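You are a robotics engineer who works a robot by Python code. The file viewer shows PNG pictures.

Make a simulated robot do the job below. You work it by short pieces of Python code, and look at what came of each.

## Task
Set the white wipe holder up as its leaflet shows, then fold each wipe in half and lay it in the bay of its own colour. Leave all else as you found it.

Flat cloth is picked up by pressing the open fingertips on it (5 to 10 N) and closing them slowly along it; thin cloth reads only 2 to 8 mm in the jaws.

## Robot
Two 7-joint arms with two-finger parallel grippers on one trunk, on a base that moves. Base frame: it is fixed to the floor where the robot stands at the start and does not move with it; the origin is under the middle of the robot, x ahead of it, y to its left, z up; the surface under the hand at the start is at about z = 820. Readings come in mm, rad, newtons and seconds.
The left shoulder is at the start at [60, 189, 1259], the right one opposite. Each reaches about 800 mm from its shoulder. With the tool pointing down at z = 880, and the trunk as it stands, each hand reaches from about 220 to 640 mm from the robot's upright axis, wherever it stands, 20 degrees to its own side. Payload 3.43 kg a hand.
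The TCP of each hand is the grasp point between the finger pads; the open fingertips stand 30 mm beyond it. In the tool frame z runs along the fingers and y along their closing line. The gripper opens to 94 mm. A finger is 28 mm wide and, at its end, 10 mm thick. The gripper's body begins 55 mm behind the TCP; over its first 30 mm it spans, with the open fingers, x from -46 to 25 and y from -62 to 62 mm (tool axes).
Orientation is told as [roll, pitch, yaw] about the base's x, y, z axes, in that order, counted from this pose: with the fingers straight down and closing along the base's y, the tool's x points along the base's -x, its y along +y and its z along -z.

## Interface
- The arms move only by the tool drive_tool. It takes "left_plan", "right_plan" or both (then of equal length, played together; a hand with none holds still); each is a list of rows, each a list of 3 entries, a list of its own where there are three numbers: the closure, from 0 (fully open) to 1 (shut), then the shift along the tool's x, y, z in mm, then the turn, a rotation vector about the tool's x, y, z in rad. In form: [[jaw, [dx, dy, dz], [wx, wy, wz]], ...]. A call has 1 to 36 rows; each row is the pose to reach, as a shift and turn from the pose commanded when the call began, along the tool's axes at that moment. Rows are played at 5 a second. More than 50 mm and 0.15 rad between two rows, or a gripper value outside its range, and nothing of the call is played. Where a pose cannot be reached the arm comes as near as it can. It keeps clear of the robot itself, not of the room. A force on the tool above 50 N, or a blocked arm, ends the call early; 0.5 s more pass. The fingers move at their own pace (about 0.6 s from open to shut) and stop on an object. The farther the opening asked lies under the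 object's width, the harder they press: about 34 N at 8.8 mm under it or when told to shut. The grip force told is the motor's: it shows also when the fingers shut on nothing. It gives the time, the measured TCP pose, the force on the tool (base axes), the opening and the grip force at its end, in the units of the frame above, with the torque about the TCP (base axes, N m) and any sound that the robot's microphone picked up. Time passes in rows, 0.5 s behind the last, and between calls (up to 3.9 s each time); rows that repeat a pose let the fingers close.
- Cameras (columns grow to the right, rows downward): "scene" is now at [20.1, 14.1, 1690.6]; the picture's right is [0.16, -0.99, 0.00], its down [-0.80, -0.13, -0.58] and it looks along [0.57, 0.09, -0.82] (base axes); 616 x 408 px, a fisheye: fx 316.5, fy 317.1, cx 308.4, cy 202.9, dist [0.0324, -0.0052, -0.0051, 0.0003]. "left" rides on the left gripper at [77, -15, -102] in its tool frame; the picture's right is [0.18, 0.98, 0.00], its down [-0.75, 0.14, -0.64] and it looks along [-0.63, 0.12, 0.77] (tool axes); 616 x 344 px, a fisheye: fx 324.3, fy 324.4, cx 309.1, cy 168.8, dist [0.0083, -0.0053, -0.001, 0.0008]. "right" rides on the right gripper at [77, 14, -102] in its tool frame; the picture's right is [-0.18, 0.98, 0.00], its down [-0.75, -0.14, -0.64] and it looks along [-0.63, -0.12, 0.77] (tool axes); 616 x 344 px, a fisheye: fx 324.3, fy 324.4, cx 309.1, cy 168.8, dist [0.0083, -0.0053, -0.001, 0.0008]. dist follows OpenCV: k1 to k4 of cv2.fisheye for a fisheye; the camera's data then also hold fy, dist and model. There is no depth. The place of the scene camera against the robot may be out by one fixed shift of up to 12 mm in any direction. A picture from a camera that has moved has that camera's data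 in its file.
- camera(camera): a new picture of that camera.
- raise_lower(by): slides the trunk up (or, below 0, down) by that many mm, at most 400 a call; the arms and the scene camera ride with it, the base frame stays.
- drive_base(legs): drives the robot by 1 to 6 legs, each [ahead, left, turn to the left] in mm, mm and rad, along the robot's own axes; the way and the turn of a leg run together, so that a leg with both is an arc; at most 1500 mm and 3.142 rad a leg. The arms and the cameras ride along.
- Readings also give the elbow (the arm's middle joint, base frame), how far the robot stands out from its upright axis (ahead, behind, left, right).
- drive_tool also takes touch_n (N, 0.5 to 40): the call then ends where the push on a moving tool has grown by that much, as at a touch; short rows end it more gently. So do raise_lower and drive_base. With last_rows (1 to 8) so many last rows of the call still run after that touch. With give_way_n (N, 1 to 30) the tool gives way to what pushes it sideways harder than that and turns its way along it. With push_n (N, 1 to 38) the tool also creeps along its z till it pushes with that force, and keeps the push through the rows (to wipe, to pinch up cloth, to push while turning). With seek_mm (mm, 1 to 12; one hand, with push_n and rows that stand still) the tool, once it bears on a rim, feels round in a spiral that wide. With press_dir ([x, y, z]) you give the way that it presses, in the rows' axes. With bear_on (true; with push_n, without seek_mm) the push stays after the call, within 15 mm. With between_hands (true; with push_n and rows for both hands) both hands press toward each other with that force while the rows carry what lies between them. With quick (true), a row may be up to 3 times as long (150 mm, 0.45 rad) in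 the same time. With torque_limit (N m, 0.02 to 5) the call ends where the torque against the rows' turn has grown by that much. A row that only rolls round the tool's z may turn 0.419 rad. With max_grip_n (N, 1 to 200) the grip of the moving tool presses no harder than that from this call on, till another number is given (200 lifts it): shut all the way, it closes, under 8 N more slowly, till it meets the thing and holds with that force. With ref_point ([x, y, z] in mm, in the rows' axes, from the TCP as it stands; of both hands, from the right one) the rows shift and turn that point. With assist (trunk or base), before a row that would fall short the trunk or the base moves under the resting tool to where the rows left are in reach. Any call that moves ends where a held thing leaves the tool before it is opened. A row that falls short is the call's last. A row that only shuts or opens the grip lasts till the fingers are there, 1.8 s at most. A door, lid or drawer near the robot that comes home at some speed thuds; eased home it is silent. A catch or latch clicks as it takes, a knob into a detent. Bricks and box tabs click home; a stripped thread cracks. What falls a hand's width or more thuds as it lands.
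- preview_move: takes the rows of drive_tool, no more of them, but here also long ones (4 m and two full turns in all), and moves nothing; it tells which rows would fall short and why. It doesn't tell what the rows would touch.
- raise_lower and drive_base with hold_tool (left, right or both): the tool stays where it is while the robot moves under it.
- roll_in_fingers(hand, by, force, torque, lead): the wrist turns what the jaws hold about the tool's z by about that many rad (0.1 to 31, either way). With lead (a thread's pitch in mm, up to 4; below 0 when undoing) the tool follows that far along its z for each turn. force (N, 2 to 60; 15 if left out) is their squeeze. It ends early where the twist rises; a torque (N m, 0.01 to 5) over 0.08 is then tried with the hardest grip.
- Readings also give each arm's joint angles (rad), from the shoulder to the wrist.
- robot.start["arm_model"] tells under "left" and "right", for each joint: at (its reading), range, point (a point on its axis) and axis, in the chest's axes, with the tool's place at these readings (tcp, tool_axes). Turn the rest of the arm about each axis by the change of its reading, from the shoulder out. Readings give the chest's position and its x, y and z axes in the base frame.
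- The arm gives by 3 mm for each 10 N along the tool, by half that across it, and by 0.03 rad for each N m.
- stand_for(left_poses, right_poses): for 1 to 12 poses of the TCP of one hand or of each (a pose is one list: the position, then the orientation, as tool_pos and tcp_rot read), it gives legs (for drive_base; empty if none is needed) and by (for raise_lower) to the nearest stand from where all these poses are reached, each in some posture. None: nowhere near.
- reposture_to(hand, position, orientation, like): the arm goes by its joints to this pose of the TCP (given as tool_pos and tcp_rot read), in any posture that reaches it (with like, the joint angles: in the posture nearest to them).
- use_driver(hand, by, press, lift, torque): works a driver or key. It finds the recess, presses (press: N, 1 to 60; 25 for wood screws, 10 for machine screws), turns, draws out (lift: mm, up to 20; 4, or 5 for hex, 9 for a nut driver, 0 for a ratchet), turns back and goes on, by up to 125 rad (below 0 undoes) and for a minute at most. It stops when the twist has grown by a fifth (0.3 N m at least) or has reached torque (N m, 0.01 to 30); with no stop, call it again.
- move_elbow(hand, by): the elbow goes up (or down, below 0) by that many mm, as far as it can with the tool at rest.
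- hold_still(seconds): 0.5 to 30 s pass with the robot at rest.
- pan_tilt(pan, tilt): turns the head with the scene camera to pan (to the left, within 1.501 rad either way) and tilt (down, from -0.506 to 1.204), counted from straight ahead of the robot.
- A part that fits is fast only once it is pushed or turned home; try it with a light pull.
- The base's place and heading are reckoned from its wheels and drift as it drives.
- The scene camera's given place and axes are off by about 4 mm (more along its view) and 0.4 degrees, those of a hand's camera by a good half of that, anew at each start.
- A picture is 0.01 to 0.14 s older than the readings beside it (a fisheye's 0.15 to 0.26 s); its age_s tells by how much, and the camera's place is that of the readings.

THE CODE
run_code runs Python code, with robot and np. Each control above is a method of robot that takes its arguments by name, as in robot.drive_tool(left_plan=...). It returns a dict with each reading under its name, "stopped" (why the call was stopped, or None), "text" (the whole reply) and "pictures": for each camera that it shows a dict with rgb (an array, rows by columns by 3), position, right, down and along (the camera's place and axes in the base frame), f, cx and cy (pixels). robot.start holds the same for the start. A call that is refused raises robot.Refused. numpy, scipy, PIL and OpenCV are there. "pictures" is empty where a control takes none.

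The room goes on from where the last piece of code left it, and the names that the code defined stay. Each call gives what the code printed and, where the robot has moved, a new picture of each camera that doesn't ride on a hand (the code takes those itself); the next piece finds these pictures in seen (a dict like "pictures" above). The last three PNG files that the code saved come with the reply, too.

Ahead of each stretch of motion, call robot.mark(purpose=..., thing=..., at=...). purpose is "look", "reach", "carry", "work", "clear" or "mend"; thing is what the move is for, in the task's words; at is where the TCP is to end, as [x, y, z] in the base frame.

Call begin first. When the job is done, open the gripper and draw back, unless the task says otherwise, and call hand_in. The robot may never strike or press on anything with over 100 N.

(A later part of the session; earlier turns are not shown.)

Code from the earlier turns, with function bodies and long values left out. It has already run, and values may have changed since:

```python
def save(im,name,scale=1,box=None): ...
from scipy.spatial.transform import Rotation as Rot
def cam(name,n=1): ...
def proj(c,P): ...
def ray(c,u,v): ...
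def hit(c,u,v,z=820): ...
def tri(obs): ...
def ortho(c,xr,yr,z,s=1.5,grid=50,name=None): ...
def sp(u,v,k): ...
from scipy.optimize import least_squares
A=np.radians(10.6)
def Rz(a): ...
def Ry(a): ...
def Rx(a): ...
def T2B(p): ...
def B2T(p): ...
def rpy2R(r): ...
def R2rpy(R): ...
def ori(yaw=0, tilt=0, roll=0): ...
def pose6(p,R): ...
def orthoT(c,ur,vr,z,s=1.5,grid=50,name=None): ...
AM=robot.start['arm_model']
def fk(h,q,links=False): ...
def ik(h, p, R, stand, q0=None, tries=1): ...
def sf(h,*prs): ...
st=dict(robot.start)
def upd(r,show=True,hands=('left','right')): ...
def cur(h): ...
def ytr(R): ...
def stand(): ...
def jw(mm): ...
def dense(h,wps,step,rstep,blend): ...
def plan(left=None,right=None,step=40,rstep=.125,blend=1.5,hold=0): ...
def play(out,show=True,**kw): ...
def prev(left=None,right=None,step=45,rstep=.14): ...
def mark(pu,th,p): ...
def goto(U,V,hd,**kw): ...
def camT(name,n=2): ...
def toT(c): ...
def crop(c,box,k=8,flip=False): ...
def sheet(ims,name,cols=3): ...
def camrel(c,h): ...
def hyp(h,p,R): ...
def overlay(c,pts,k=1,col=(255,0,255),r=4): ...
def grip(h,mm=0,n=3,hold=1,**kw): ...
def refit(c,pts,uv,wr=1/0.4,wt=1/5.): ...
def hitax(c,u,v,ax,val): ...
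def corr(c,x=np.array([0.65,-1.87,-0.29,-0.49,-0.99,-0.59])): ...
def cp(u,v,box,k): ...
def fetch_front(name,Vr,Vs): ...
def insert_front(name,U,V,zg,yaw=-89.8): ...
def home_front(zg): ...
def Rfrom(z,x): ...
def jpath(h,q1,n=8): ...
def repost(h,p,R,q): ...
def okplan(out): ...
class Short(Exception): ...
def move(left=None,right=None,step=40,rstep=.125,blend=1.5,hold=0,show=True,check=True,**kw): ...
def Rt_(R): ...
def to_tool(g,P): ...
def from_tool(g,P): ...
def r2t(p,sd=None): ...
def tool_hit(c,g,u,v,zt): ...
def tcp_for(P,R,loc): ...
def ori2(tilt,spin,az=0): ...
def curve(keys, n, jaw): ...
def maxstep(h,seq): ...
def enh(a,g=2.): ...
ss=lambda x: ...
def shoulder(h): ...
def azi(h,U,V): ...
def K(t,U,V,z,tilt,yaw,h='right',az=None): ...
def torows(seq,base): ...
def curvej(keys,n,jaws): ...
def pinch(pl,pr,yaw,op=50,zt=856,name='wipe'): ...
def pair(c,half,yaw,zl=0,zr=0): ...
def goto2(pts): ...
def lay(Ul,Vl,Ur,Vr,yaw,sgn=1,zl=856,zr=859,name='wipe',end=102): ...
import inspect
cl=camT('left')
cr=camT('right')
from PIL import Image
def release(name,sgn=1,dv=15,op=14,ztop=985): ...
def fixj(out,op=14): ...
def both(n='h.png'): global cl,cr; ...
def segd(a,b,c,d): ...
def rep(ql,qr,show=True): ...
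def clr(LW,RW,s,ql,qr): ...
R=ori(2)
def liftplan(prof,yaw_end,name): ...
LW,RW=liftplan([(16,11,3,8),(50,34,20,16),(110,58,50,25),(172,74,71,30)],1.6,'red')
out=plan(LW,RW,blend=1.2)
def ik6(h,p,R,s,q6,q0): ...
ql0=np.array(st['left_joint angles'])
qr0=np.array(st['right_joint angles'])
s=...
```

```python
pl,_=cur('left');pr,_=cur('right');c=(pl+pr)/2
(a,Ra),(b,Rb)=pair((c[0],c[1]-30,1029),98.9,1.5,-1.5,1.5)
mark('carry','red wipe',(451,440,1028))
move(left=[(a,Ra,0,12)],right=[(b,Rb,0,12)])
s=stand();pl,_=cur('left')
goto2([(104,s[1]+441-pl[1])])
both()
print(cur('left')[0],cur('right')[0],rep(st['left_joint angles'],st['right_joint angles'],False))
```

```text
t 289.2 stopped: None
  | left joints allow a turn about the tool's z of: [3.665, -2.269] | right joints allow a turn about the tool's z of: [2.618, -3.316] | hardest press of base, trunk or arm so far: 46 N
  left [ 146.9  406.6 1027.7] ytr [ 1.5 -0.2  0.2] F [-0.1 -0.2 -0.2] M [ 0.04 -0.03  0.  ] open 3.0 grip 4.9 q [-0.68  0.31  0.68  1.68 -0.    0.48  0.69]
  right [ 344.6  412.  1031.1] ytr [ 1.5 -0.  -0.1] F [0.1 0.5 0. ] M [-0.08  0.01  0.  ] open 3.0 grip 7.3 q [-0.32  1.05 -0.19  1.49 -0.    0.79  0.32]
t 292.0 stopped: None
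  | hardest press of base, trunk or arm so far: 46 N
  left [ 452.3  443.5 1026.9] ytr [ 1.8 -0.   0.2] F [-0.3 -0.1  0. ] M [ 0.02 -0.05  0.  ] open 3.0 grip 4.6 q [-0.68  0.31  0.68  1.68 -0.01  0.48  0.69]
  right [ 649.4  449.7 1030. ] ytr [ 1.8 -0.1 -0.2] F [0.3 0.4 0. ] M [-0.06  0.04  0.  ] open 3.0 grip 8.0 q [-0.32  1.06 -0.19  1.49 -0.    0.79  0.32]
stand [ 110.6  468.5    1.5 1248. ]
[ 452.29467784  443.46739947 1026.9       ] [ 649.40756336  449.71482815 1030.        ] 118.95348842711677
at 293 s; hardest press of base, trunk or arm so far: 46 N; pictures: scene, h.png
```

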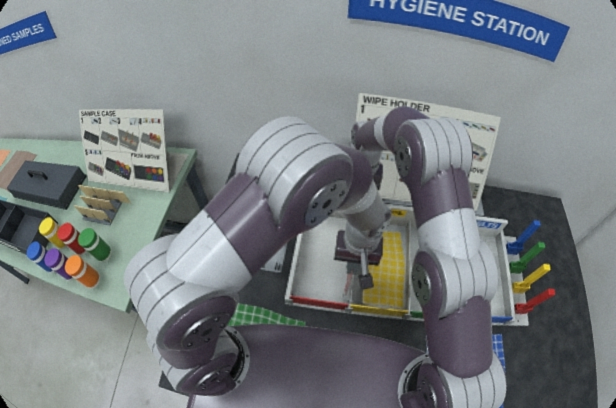

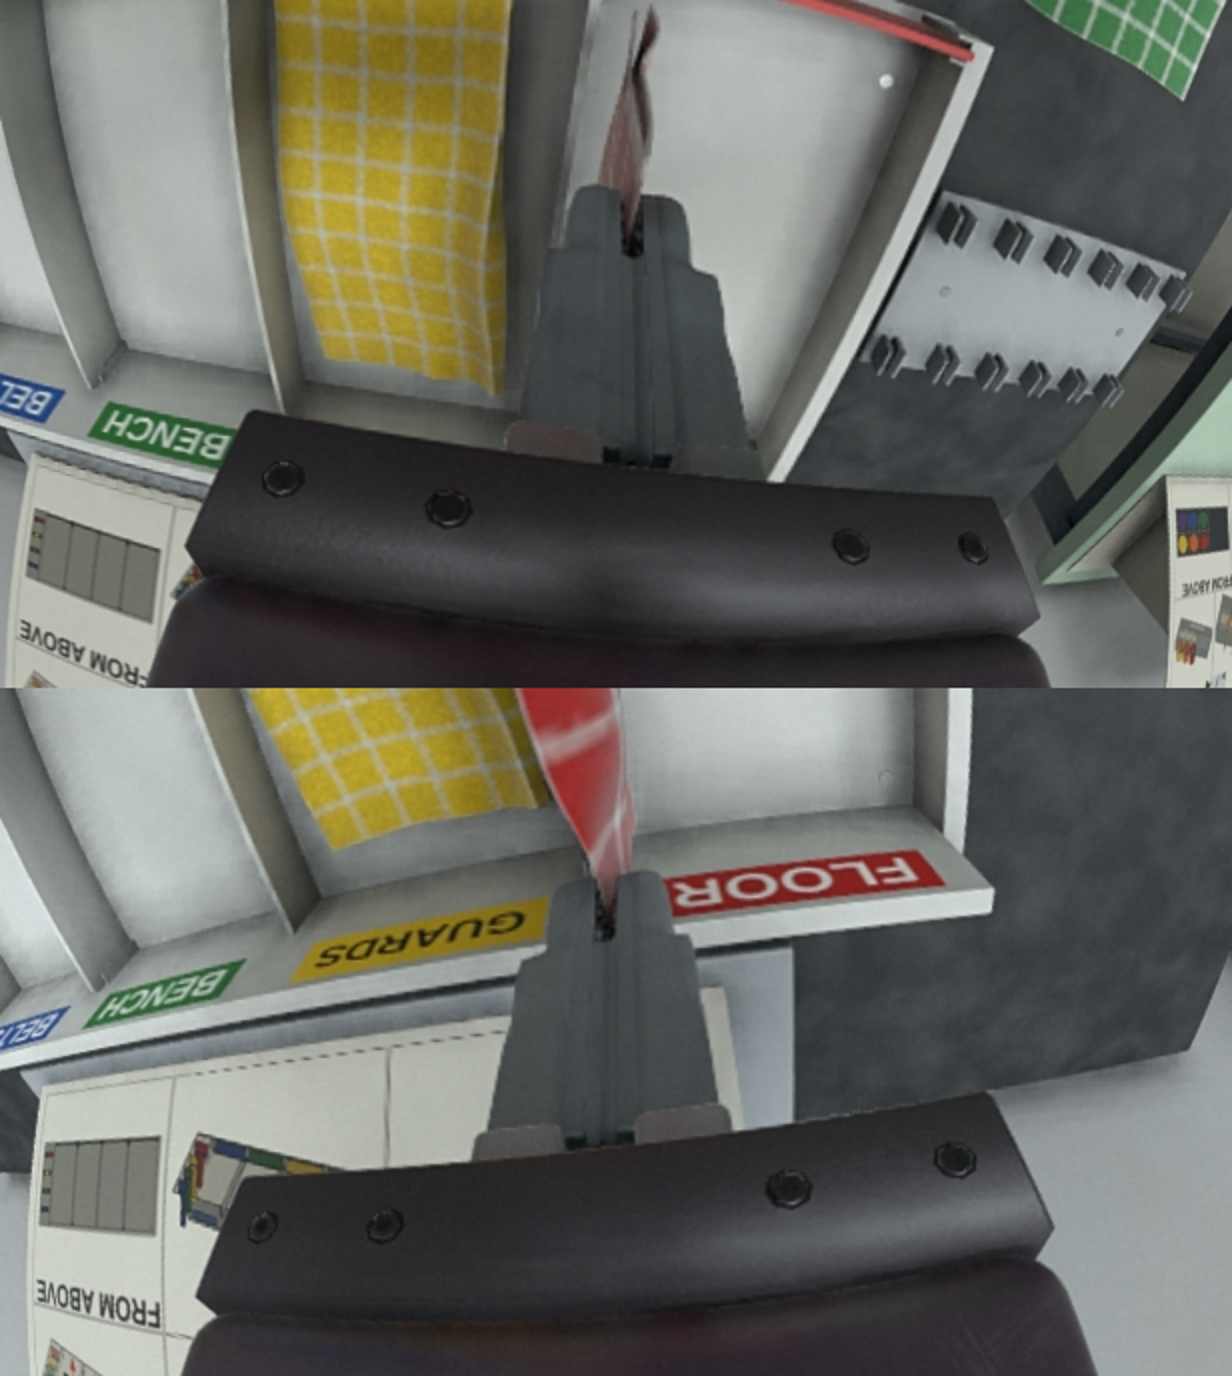

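```python
both()
a=ortho(cl,(380,730),(240,630),876,2.0,20);b=ortho(cr,(380,730),(240,630),876,2.0,20)
a2=ortho(cl,(380,730),(240,630),826,2.0,20);b2=ortho(cr,(380,730),(240,630),826,2.0,20)
Image.fromarray(np.vstack([np.hstack([a,b]),np.hstack([a2,b2])])).save('o.png')
```

```text
at 293 s; hardest press of base, trunk or arm so far: 46 N; pictures: h.png, o.png
```

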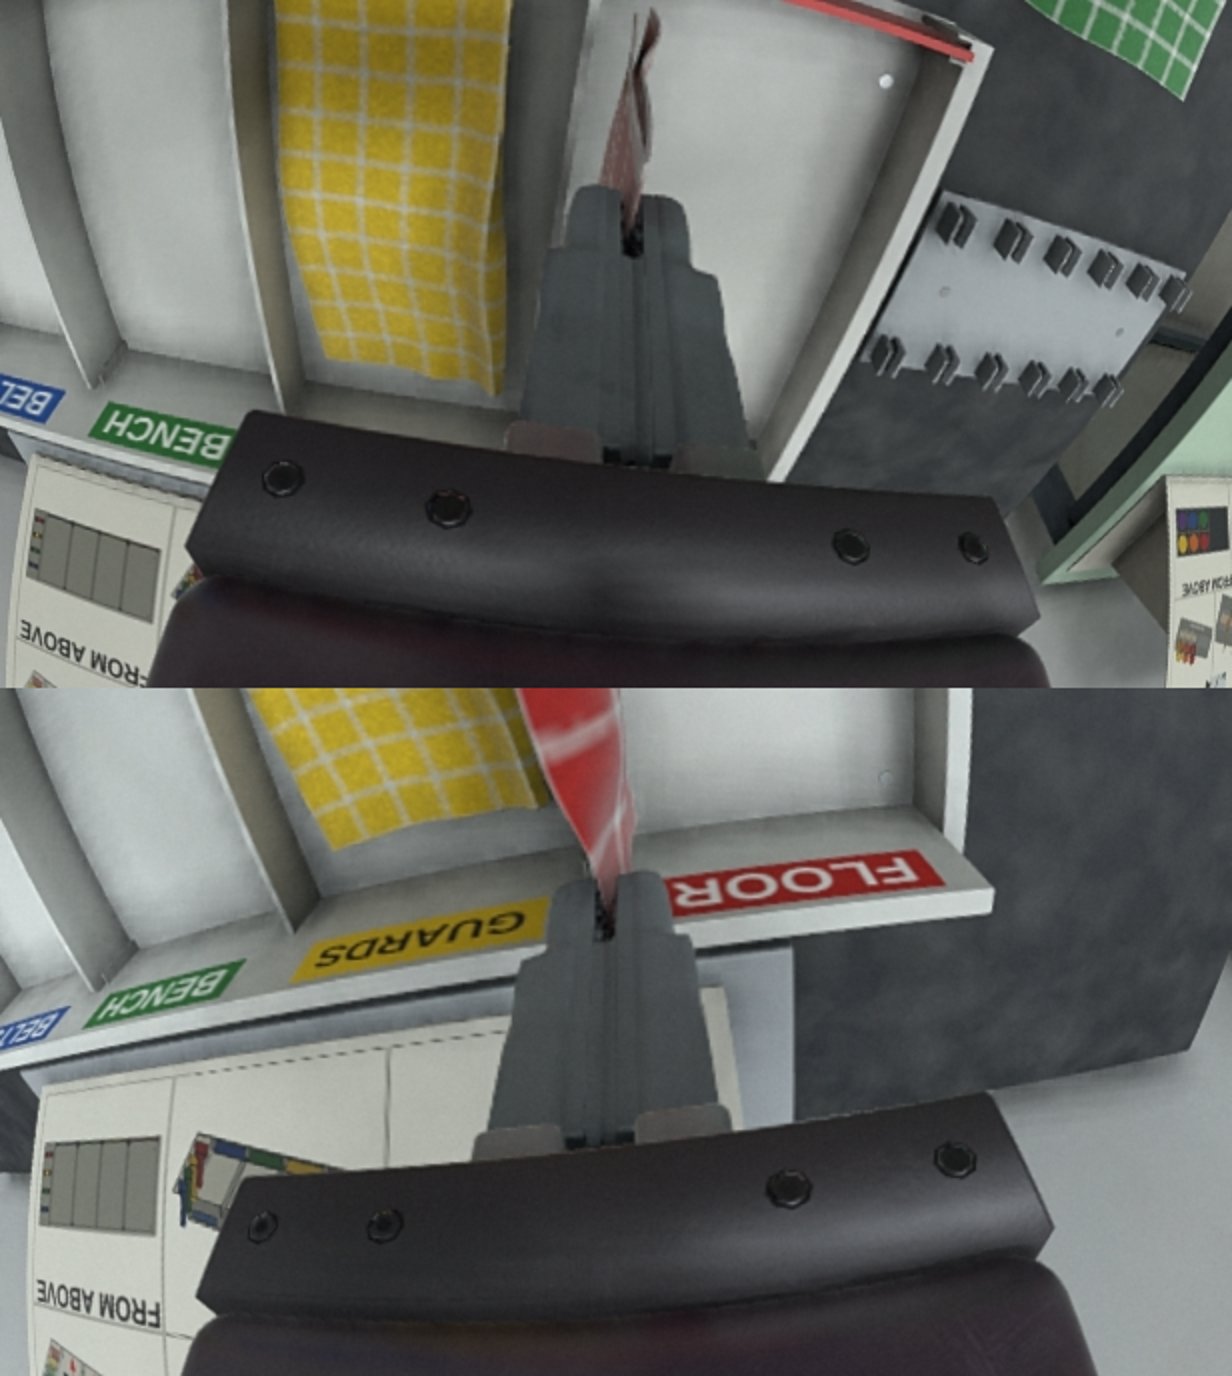

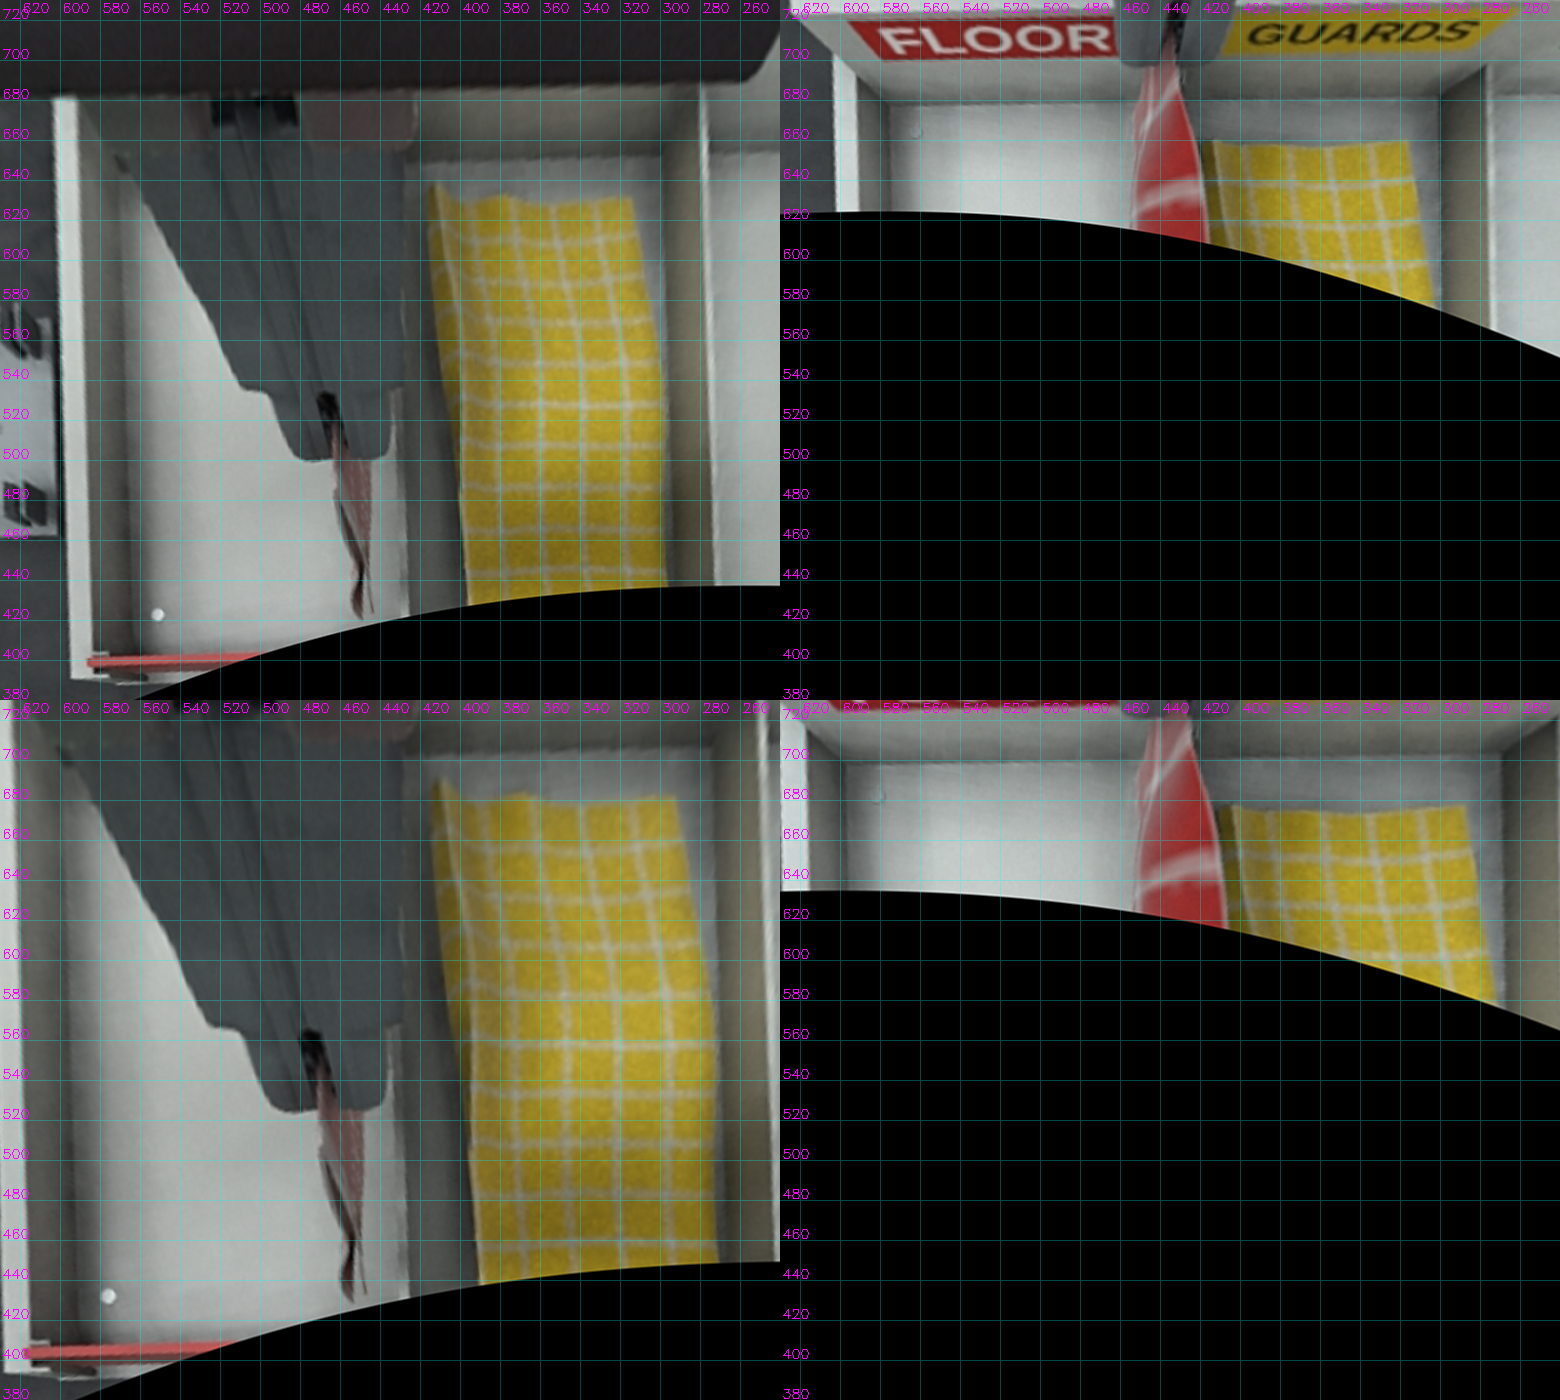

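```python
r=lay(453,443.5,650.3,448.5,1.6,name='red wipe',end=101)
print(rep(st['left_joint angles'],st['right_joint angles'],False))
both()
```

```text
t 296.6 stopped: None
  | left joints allow a turn about the tool's z of: [6.283, -5.411] | right joints allow a turn about the tool's z of: [2.443, -3.491] | hardest press of base, trunk or arm so far: 46 N
  left [449.5 544.9 864.2] ytr [ 1.7  0.1 -0.2] F [-0.3 -0.4  0.1] M [ 0.04 -0.03 -0.01] open 3.0 grip 5.2 q [-0.41  0.69  0.86  1.57  0.04  0.02  0.38]
  right [646.7 550.1 867.7] ytr [ 1.8 -0.1 -0.2] F [0.3 0.3 0.5] M [-0.07  0.03  0.  ] open 3.0 grip 8.6 q [-0.5   1.58 -0.18  0.93 -0.    0.8   0.5 ]
97.36924796742868
at 297 s; hardest press of base, trunk or arm so far: 46 N; pictures: scene, h.png
```

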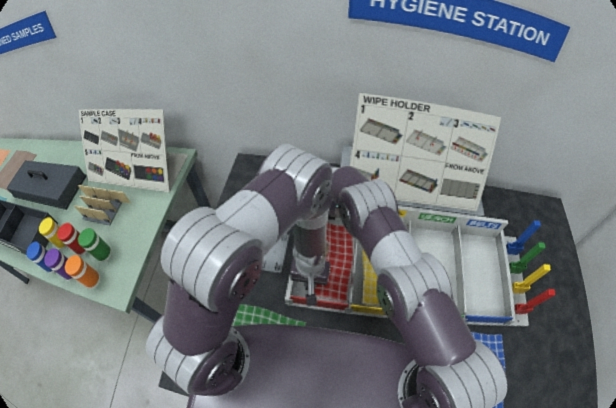

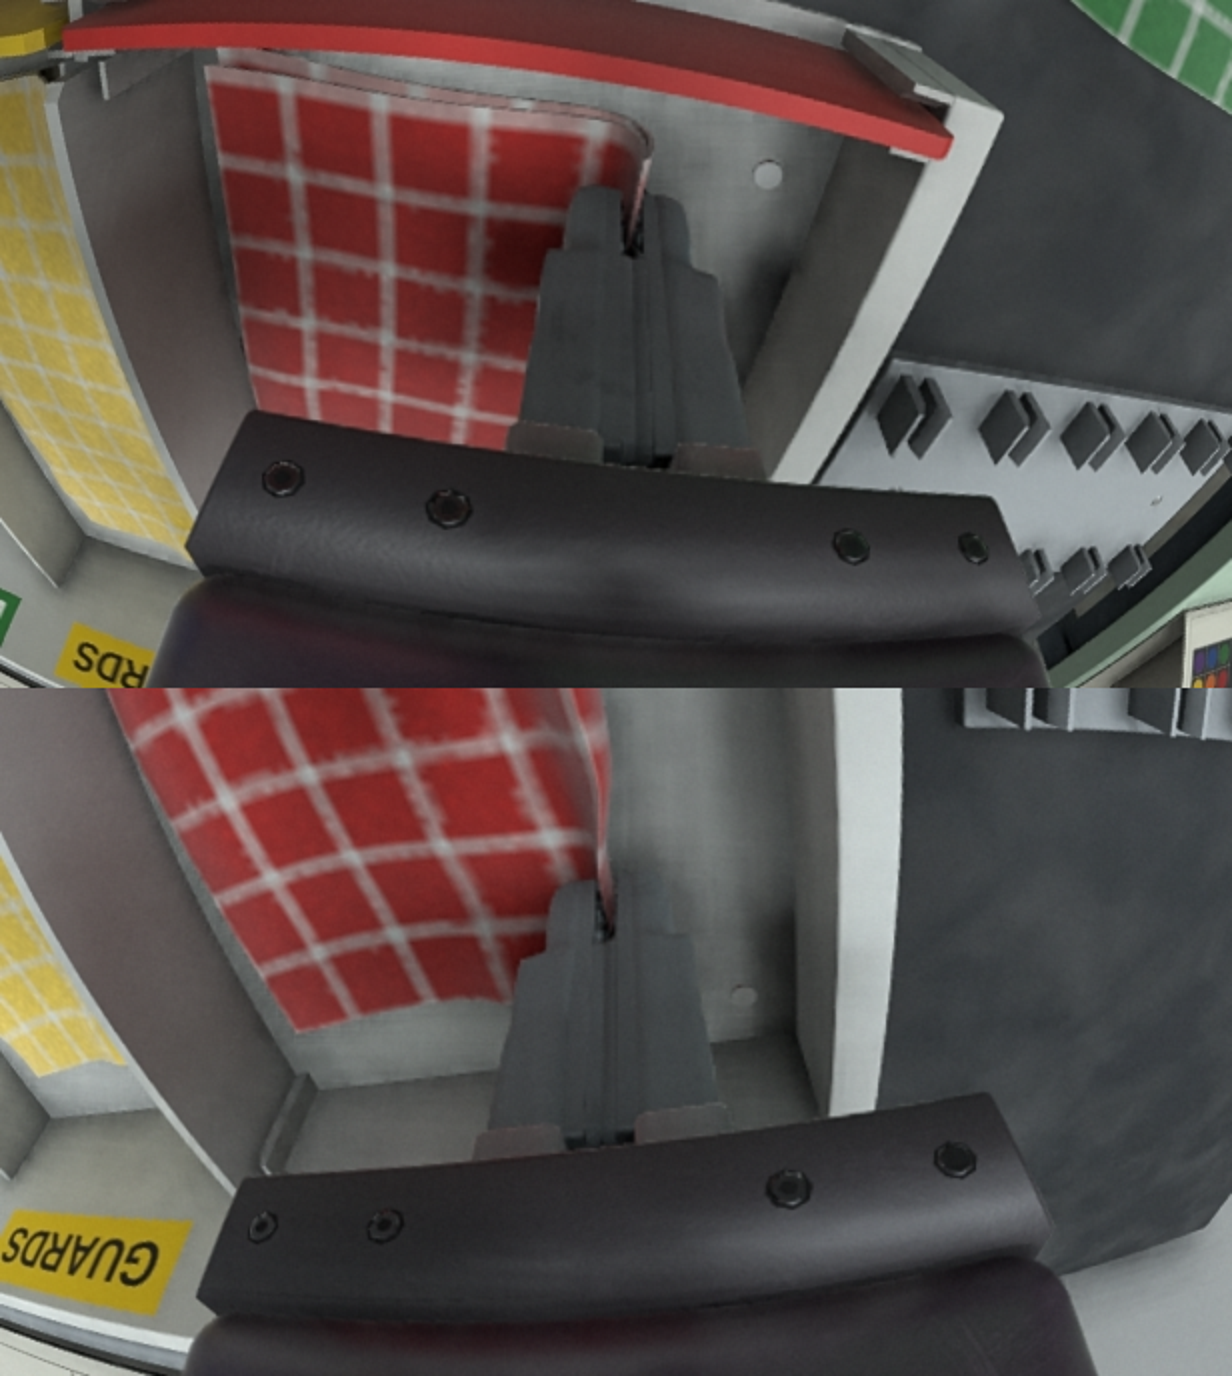

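```python
def release(name,sgn=1,dv=15,op=14,ztop=985,back=0):
    W={}
    for h in('left','right'):
        p,R=cur(h)
        d=lambda v,z:p+np.array([0,sgn*v,z])
        W[h]=[(d(2,.5),R,op,1.0),(d(6,1.5),R,op,2.5),(d(dv-1,5),R,op,4),(d(dv,24),R,op,8),(d(dv,55),R,op+4,20),(np.r_[d(dv-back,0)[:2],ztop],R,50,35)]
    mark('clear',name,W['left'][-1][0])
    return fixj(plan(W['left'],W['right'],blend=1.0),op)
out=release('red wipe',dv=14,back=25)
if okplan(out):
    r=play(out);both()
    print(rep(st['left_joint angles'],st['right_joint angles'],False))
    a=ortho(cl,(380,720),(240,630),828,2.0,20);b=ortho(cr,(380,720),(240,630),828,2.0,20)
    Image.fromarray(np.hstack([a,b])).save('o.png')
```

```text
t 299.9 stopped: None
  | left joints allow a turn about the tool's z of: [3.316, -2.443] | right joints allow a turn about the tool's z of: [2.443, -3.491] | hardest press of base, trunk or arm so far: 46 N
  left [449.8 533.6 985.2] ytr [ 1.8  0.3 -0.1] F [-0.5 -0.2  0. ] M [ 0.03 -0.06 -0.01] open 50.3 grip 0.0 q [-0.45  0.26  0.85  1.75 -0.    0.27  0.46]
  right [646.4 538.6 984.4] ytr [ 1.5  0.1 -0. ] F [ 0.1  0.6 -0.1] M [-0.08  0.02 -0.01] open 50.3 grip 0.0 q [-0.48  1.24 -0.15  1.21 -0.    0.84  0.48]
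119.93216355532897
at 300 s; hardest press of base, trunk or arm so far: 46 N; pictures: scene, h.png, o.png
```

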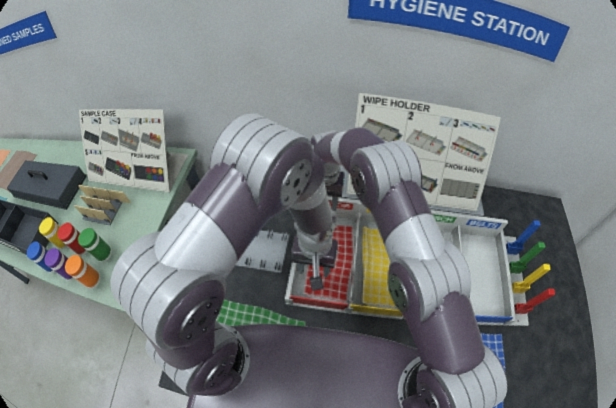

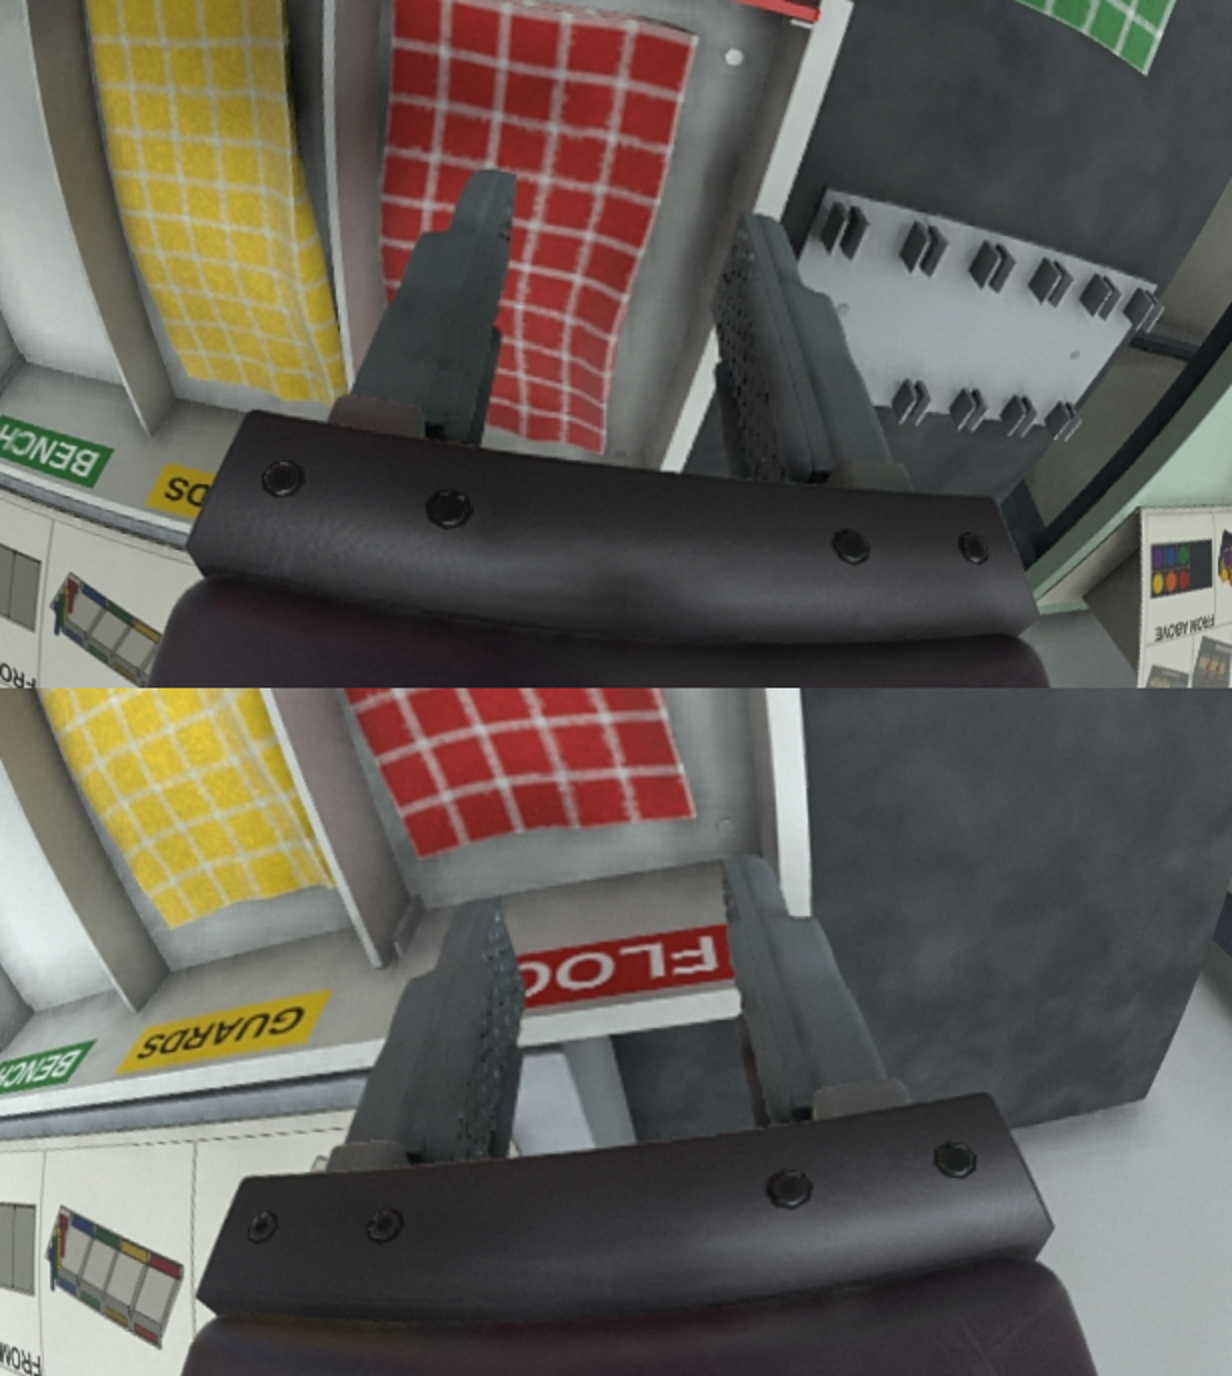

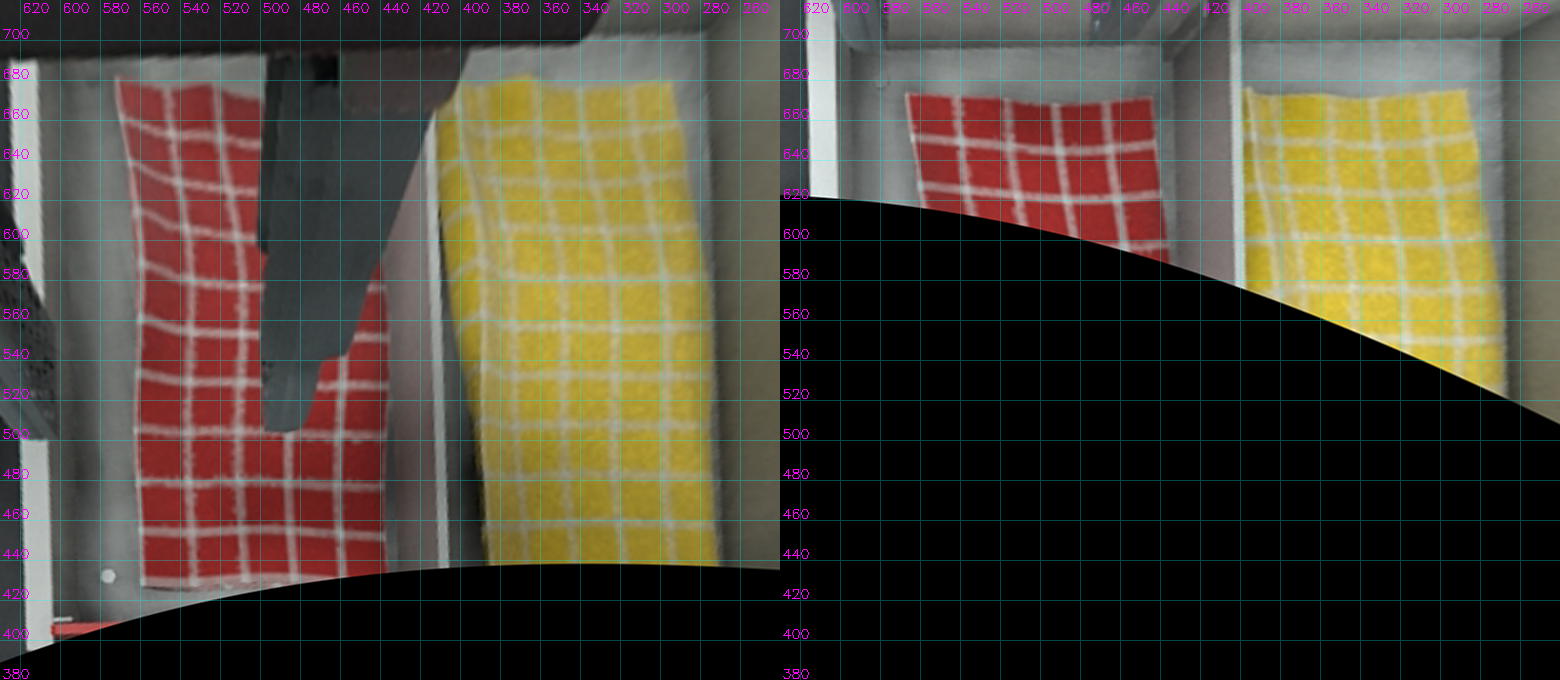

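```python
cl=camT('left',4);cr=camT('right',4)
a=ortho(cl,(500,710),(330,450),828,5,0);b=ortho(cr,(500,710),(330,450),828,5,0)
im=np.hstack([a,b]).astype(float)
g=255-im[...,2]*1.0
g=(im[...,2]-30)*1.6
Image.fromarray(np.hstack([np.clip(im,0,255).astype(np.uint8)])).save('o.png')
Image.fromarray(np.clip(g,0,255).astype(np.uint8)).save('o2.png')
print(cl['position'],cr['position'])
```

```text
[ 373.861046    516.33889867 1087.3       ] [ 568.59275741  551.72152959 1086.9       ]
at 300 s; hardest press of base, trunk or arm so far: 46 N; pictures: o.png, o2.png
```

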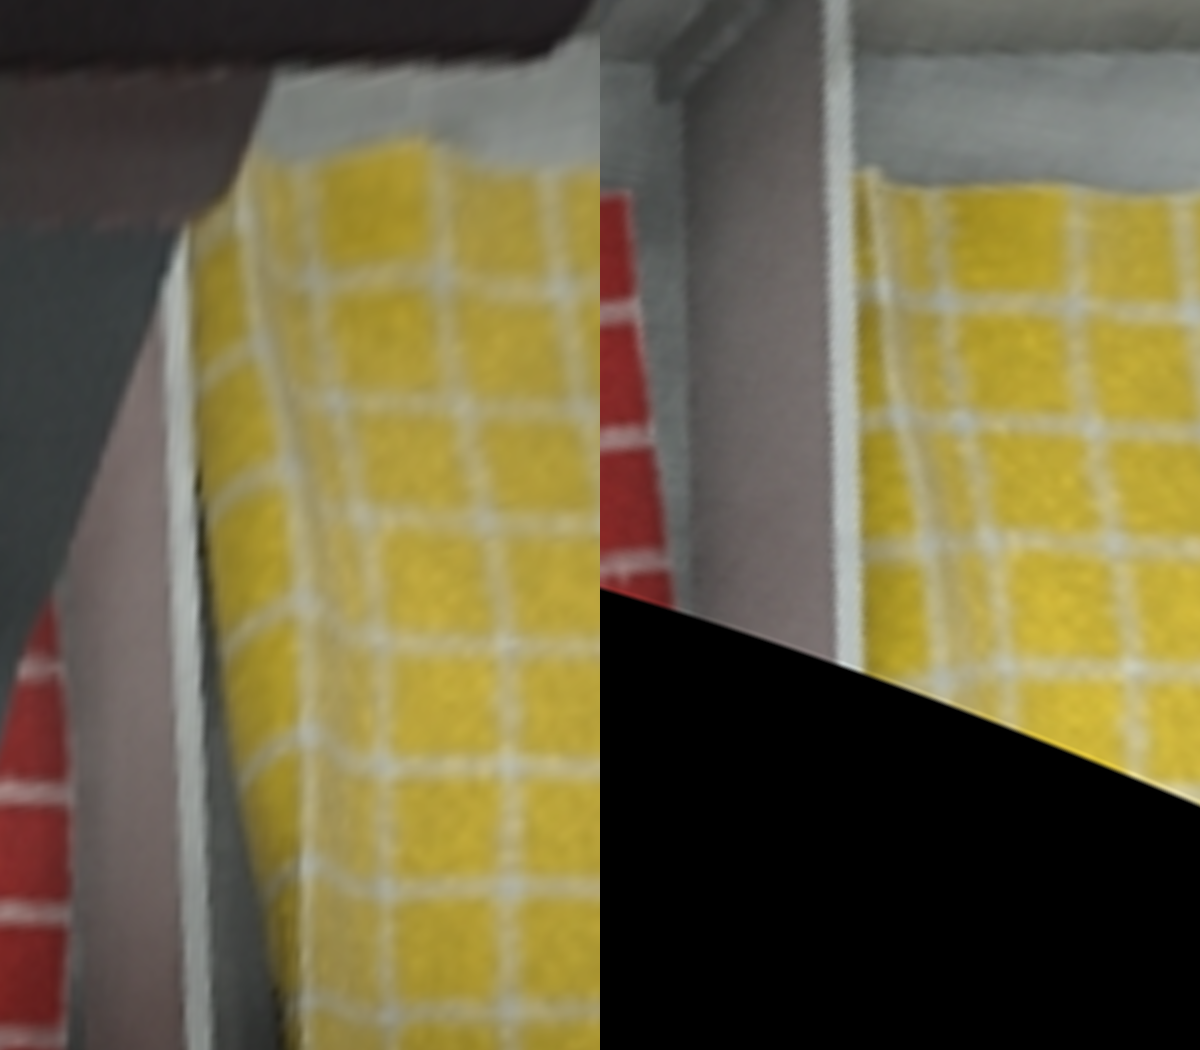

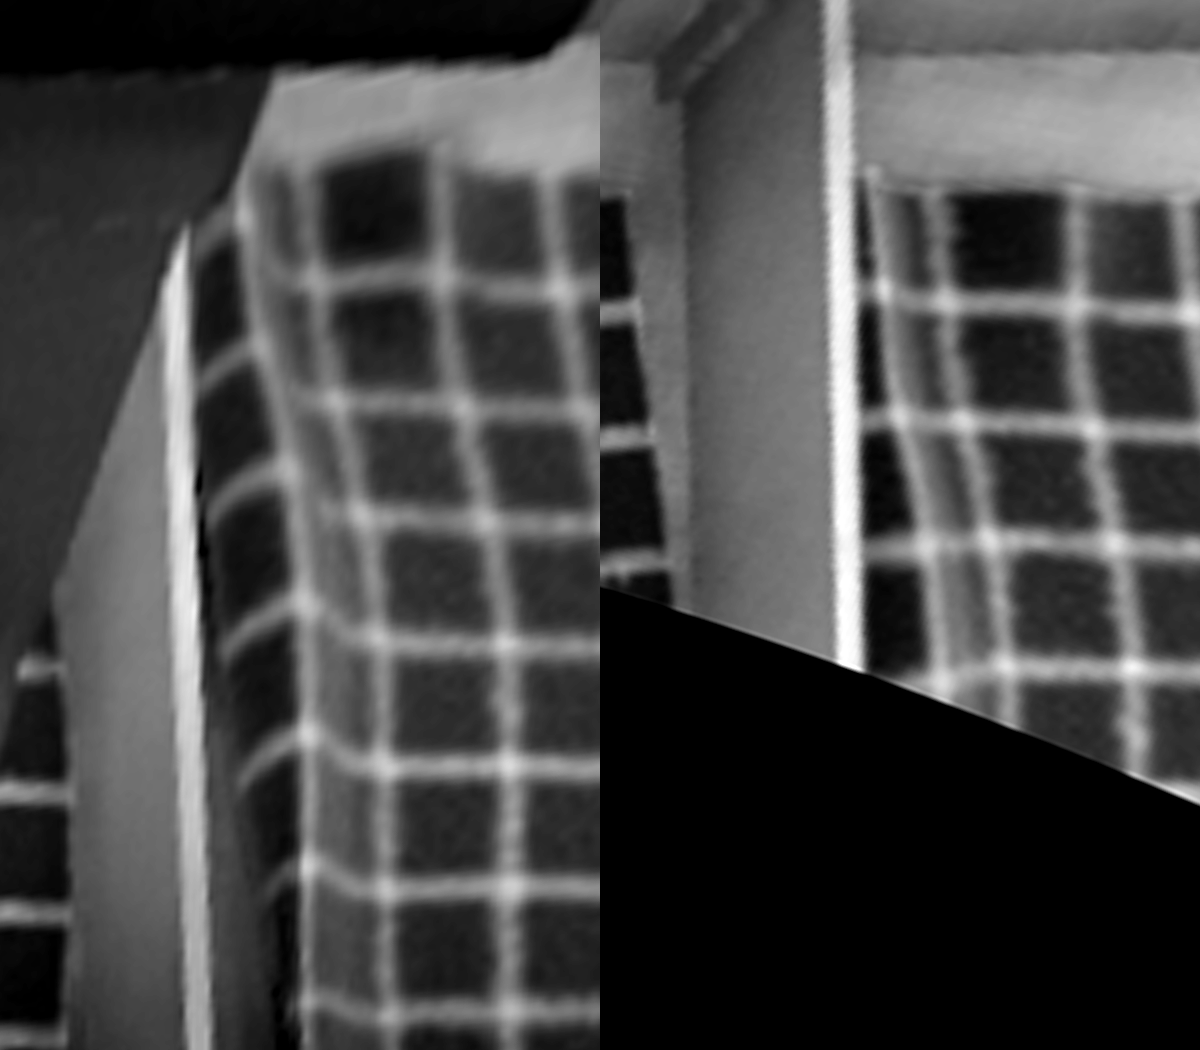

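```python
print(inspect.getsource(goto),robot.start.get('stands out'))
s=(-200,540,15,1249);ql0=np.array(st['left_joint angles']);qr0=np.array(st['right_joint angles'])
R=ori(-4)
for z in(985,853):
  for q6l in (.05,.15,.25,.35):
    e1,ql=ik6('left',(143,675,z),R,s,q6l,ql0);row=[]
    for q6r in (.55,.7,.85):
        e2,qr=ik6('right',(340,661,z),R,s,q6r,qr0);row.append(round(rep(ql,qr,False)) if max(e1,e2)<2 else None)
    print(z,q6l,row)
```

```text
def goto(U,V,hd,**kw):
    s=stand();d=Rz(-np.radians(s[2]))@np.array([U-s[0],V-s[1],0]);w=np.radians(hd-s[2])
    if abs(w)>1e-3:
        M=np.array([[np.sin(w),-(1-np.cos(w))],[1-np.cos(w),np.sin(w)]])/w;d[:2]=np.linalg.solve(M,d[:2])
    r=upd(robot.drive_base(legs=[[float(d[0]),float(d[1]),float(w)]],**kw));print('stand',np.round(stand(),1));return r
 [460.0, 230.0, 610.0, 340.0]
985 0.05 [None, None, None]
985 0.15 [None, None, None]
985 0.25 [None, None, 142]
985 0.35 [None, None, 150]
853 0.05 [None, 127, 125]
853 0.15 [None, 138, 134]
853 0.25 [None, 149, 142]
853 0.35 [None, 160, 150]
at 300 s; hardest press of base, trunk or arm so far: 46 N; pictures: none, as the robot has not moved
```

```python
def goto3(pts):
    s=list(stand()[:3]);legs=[]
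    for U,V,hd in pts:
        d=Rz(-np.radians(s[2]))@np.array([U-s[0],V-s[1],0]);w=np.radians(hd-s[2]) if hd is not None else 0.
        if abs(w)>1e-3:
            M=np.array([[np.sin(w),-(1-np.cos(w))],[1-np.cos(w),np.sin(w)]])/w;d[:2]=np.linalg.solve(M,d[:2])
        legs.append([float(d[0]),float(d[1]),float(w)]);s=[U,V,s[2]+np.degrees(w)]
    r=upd(robot.drive_base(legs=legs));print('stand',np.round(stand(),1));return r
mark('reach','green wipe',(120,682,985))
goto3([(-145,497,None),(-196,540,15)])
both()
a=ortho(cl,(80,400),(510,820),823,2.5,20);b=ortho(cr,(80,400),(510,820),823,2.5,20)
Image.fromarray(np.hstack([a,b])).save('o.png')
```

```text
t 303.0 stopped: None
  | hardest press of base, trunk or arm so far: 46 N
  left [114.5 682.4 985.4] ytr [15.6  0.3 -0.2] F [-0.6 -0.1 -0.1] M [ 0.02 -0.07 -0.01] open 50.3 grip 0.0 q [-0.45  0.26  0.85  1.75 -0.    0.27  0.45]
  right [304.1 735.2 985.3] ytr [15.3  0.1 -0.2] F [0.2 0.5 0.4] M [-0.06  0.02 -0.01] open 50.3 grip 0.0 q [-0.48  1.24 -0.15  1.21 -0.    0.85  0.48]
stand [-193.5  538.    15.5 1248.3]
at 303 s; hardest press of base, trunk or arm so far: 46 N; pictures: scene, h.png, o.png
```

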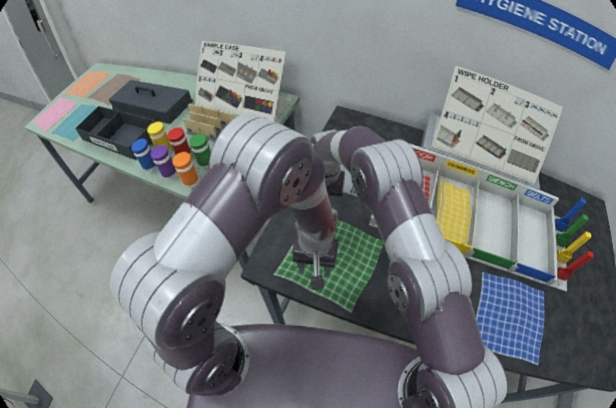

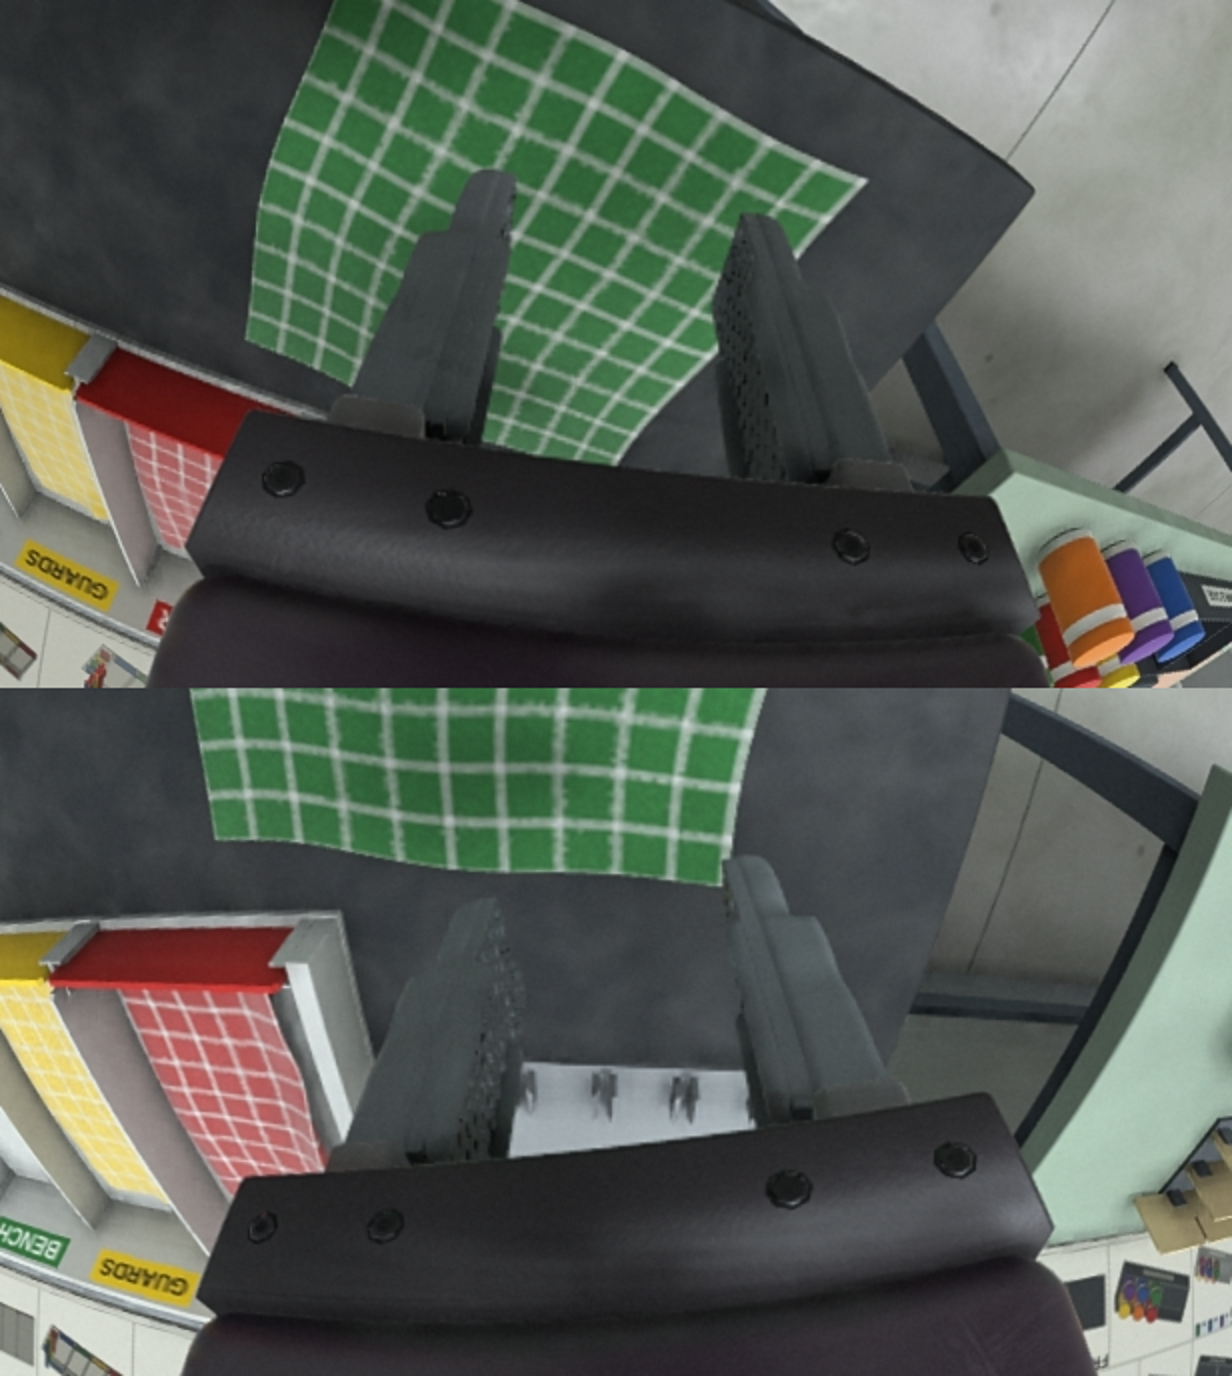

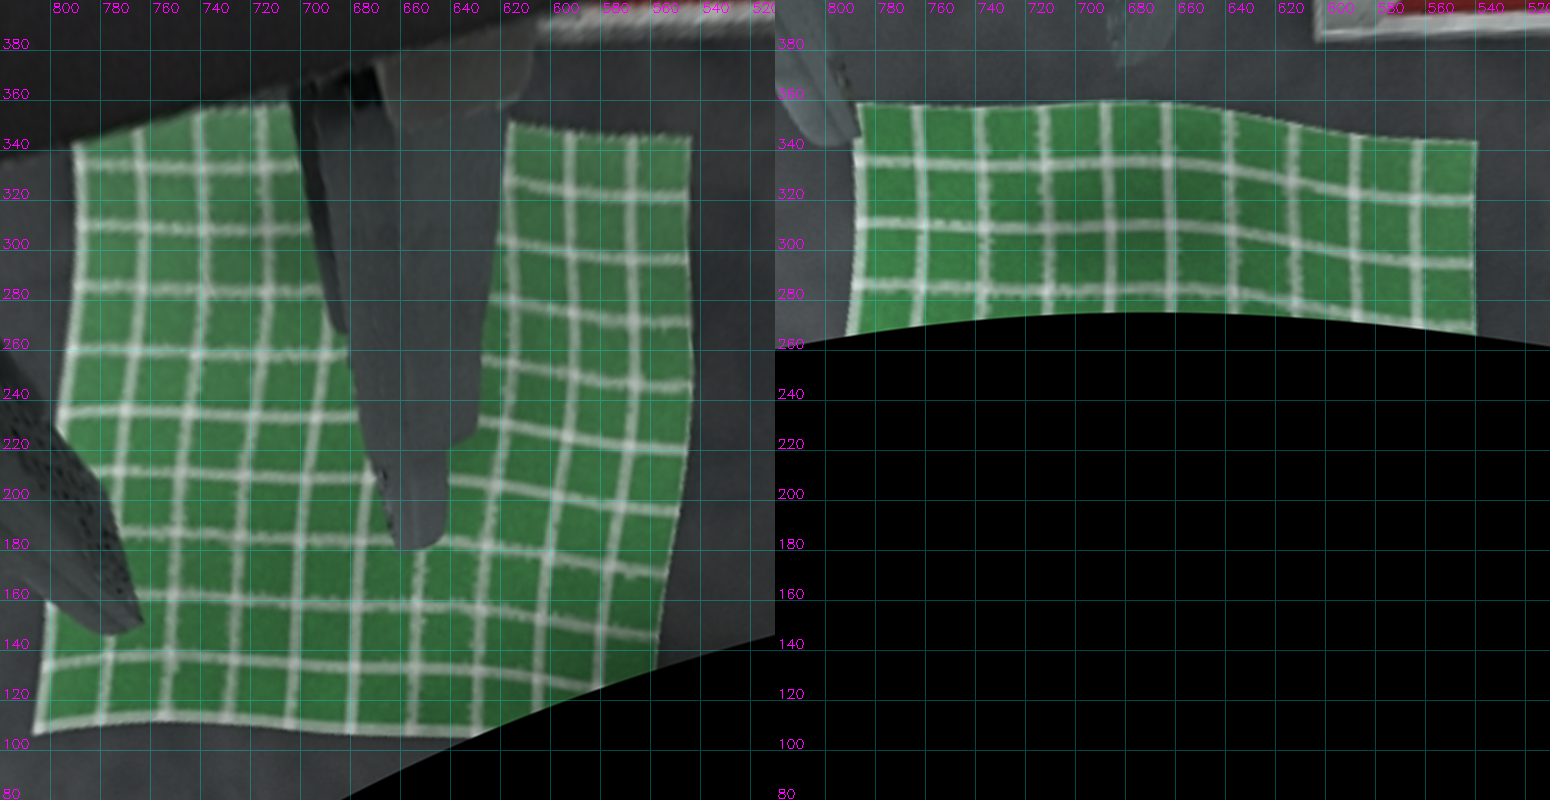

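```python
R=ori(-4.3)
mark('reach','green wipe',(134,680,900))
move(left=[((134,680,930),R,50),((134,680,900),R,50,25)],right=[((333,666,930),R,50),((333,664,900),R,50,25)],step=35)
print(rep(st['left_joint angles'],st['right_joint angles'],False))
both()
a=ortho(cl,(80,400),(510,820),823,2.5,20);b=ortho(cr,(80,400),(510,820),823,2.5,20)
Image.fromarray(np.hstack([a,b])).save('o.png')
```

```text
t 304.5 stopped: None
  | left joints allow a turn about the tool's z of: [3.142, -2.793] | right joints allow a turn about the tool's z of: [2.269, -3.665] | hardest press of base, trunk or arm so far: 46 N
  left [134.8 679.2 899.5] ytr [-4.1 -0.3  0. ] F [-0.3 -0.1  0.2] M [ 0.01 -0.03  0.  ] open 50.3 grip 0.0 q [-0.45  0.57  0.89  1.52 -0.    0.18  0.11]
  right [333.5 662.6 899. ] ytr [-4.1 -0.1  0.1] F [0.1 0.4 0.2] M [-0.06  0.   -0.01] open 50.3 grip 0.0 q [-0.34  1.34 -0.07  1.21  0.    0.66  0.68]
146.6273517409745
at 305 s; hardest press of base, trunk or arm so far: 46 N; pictures: scene, h.png, o.png
```

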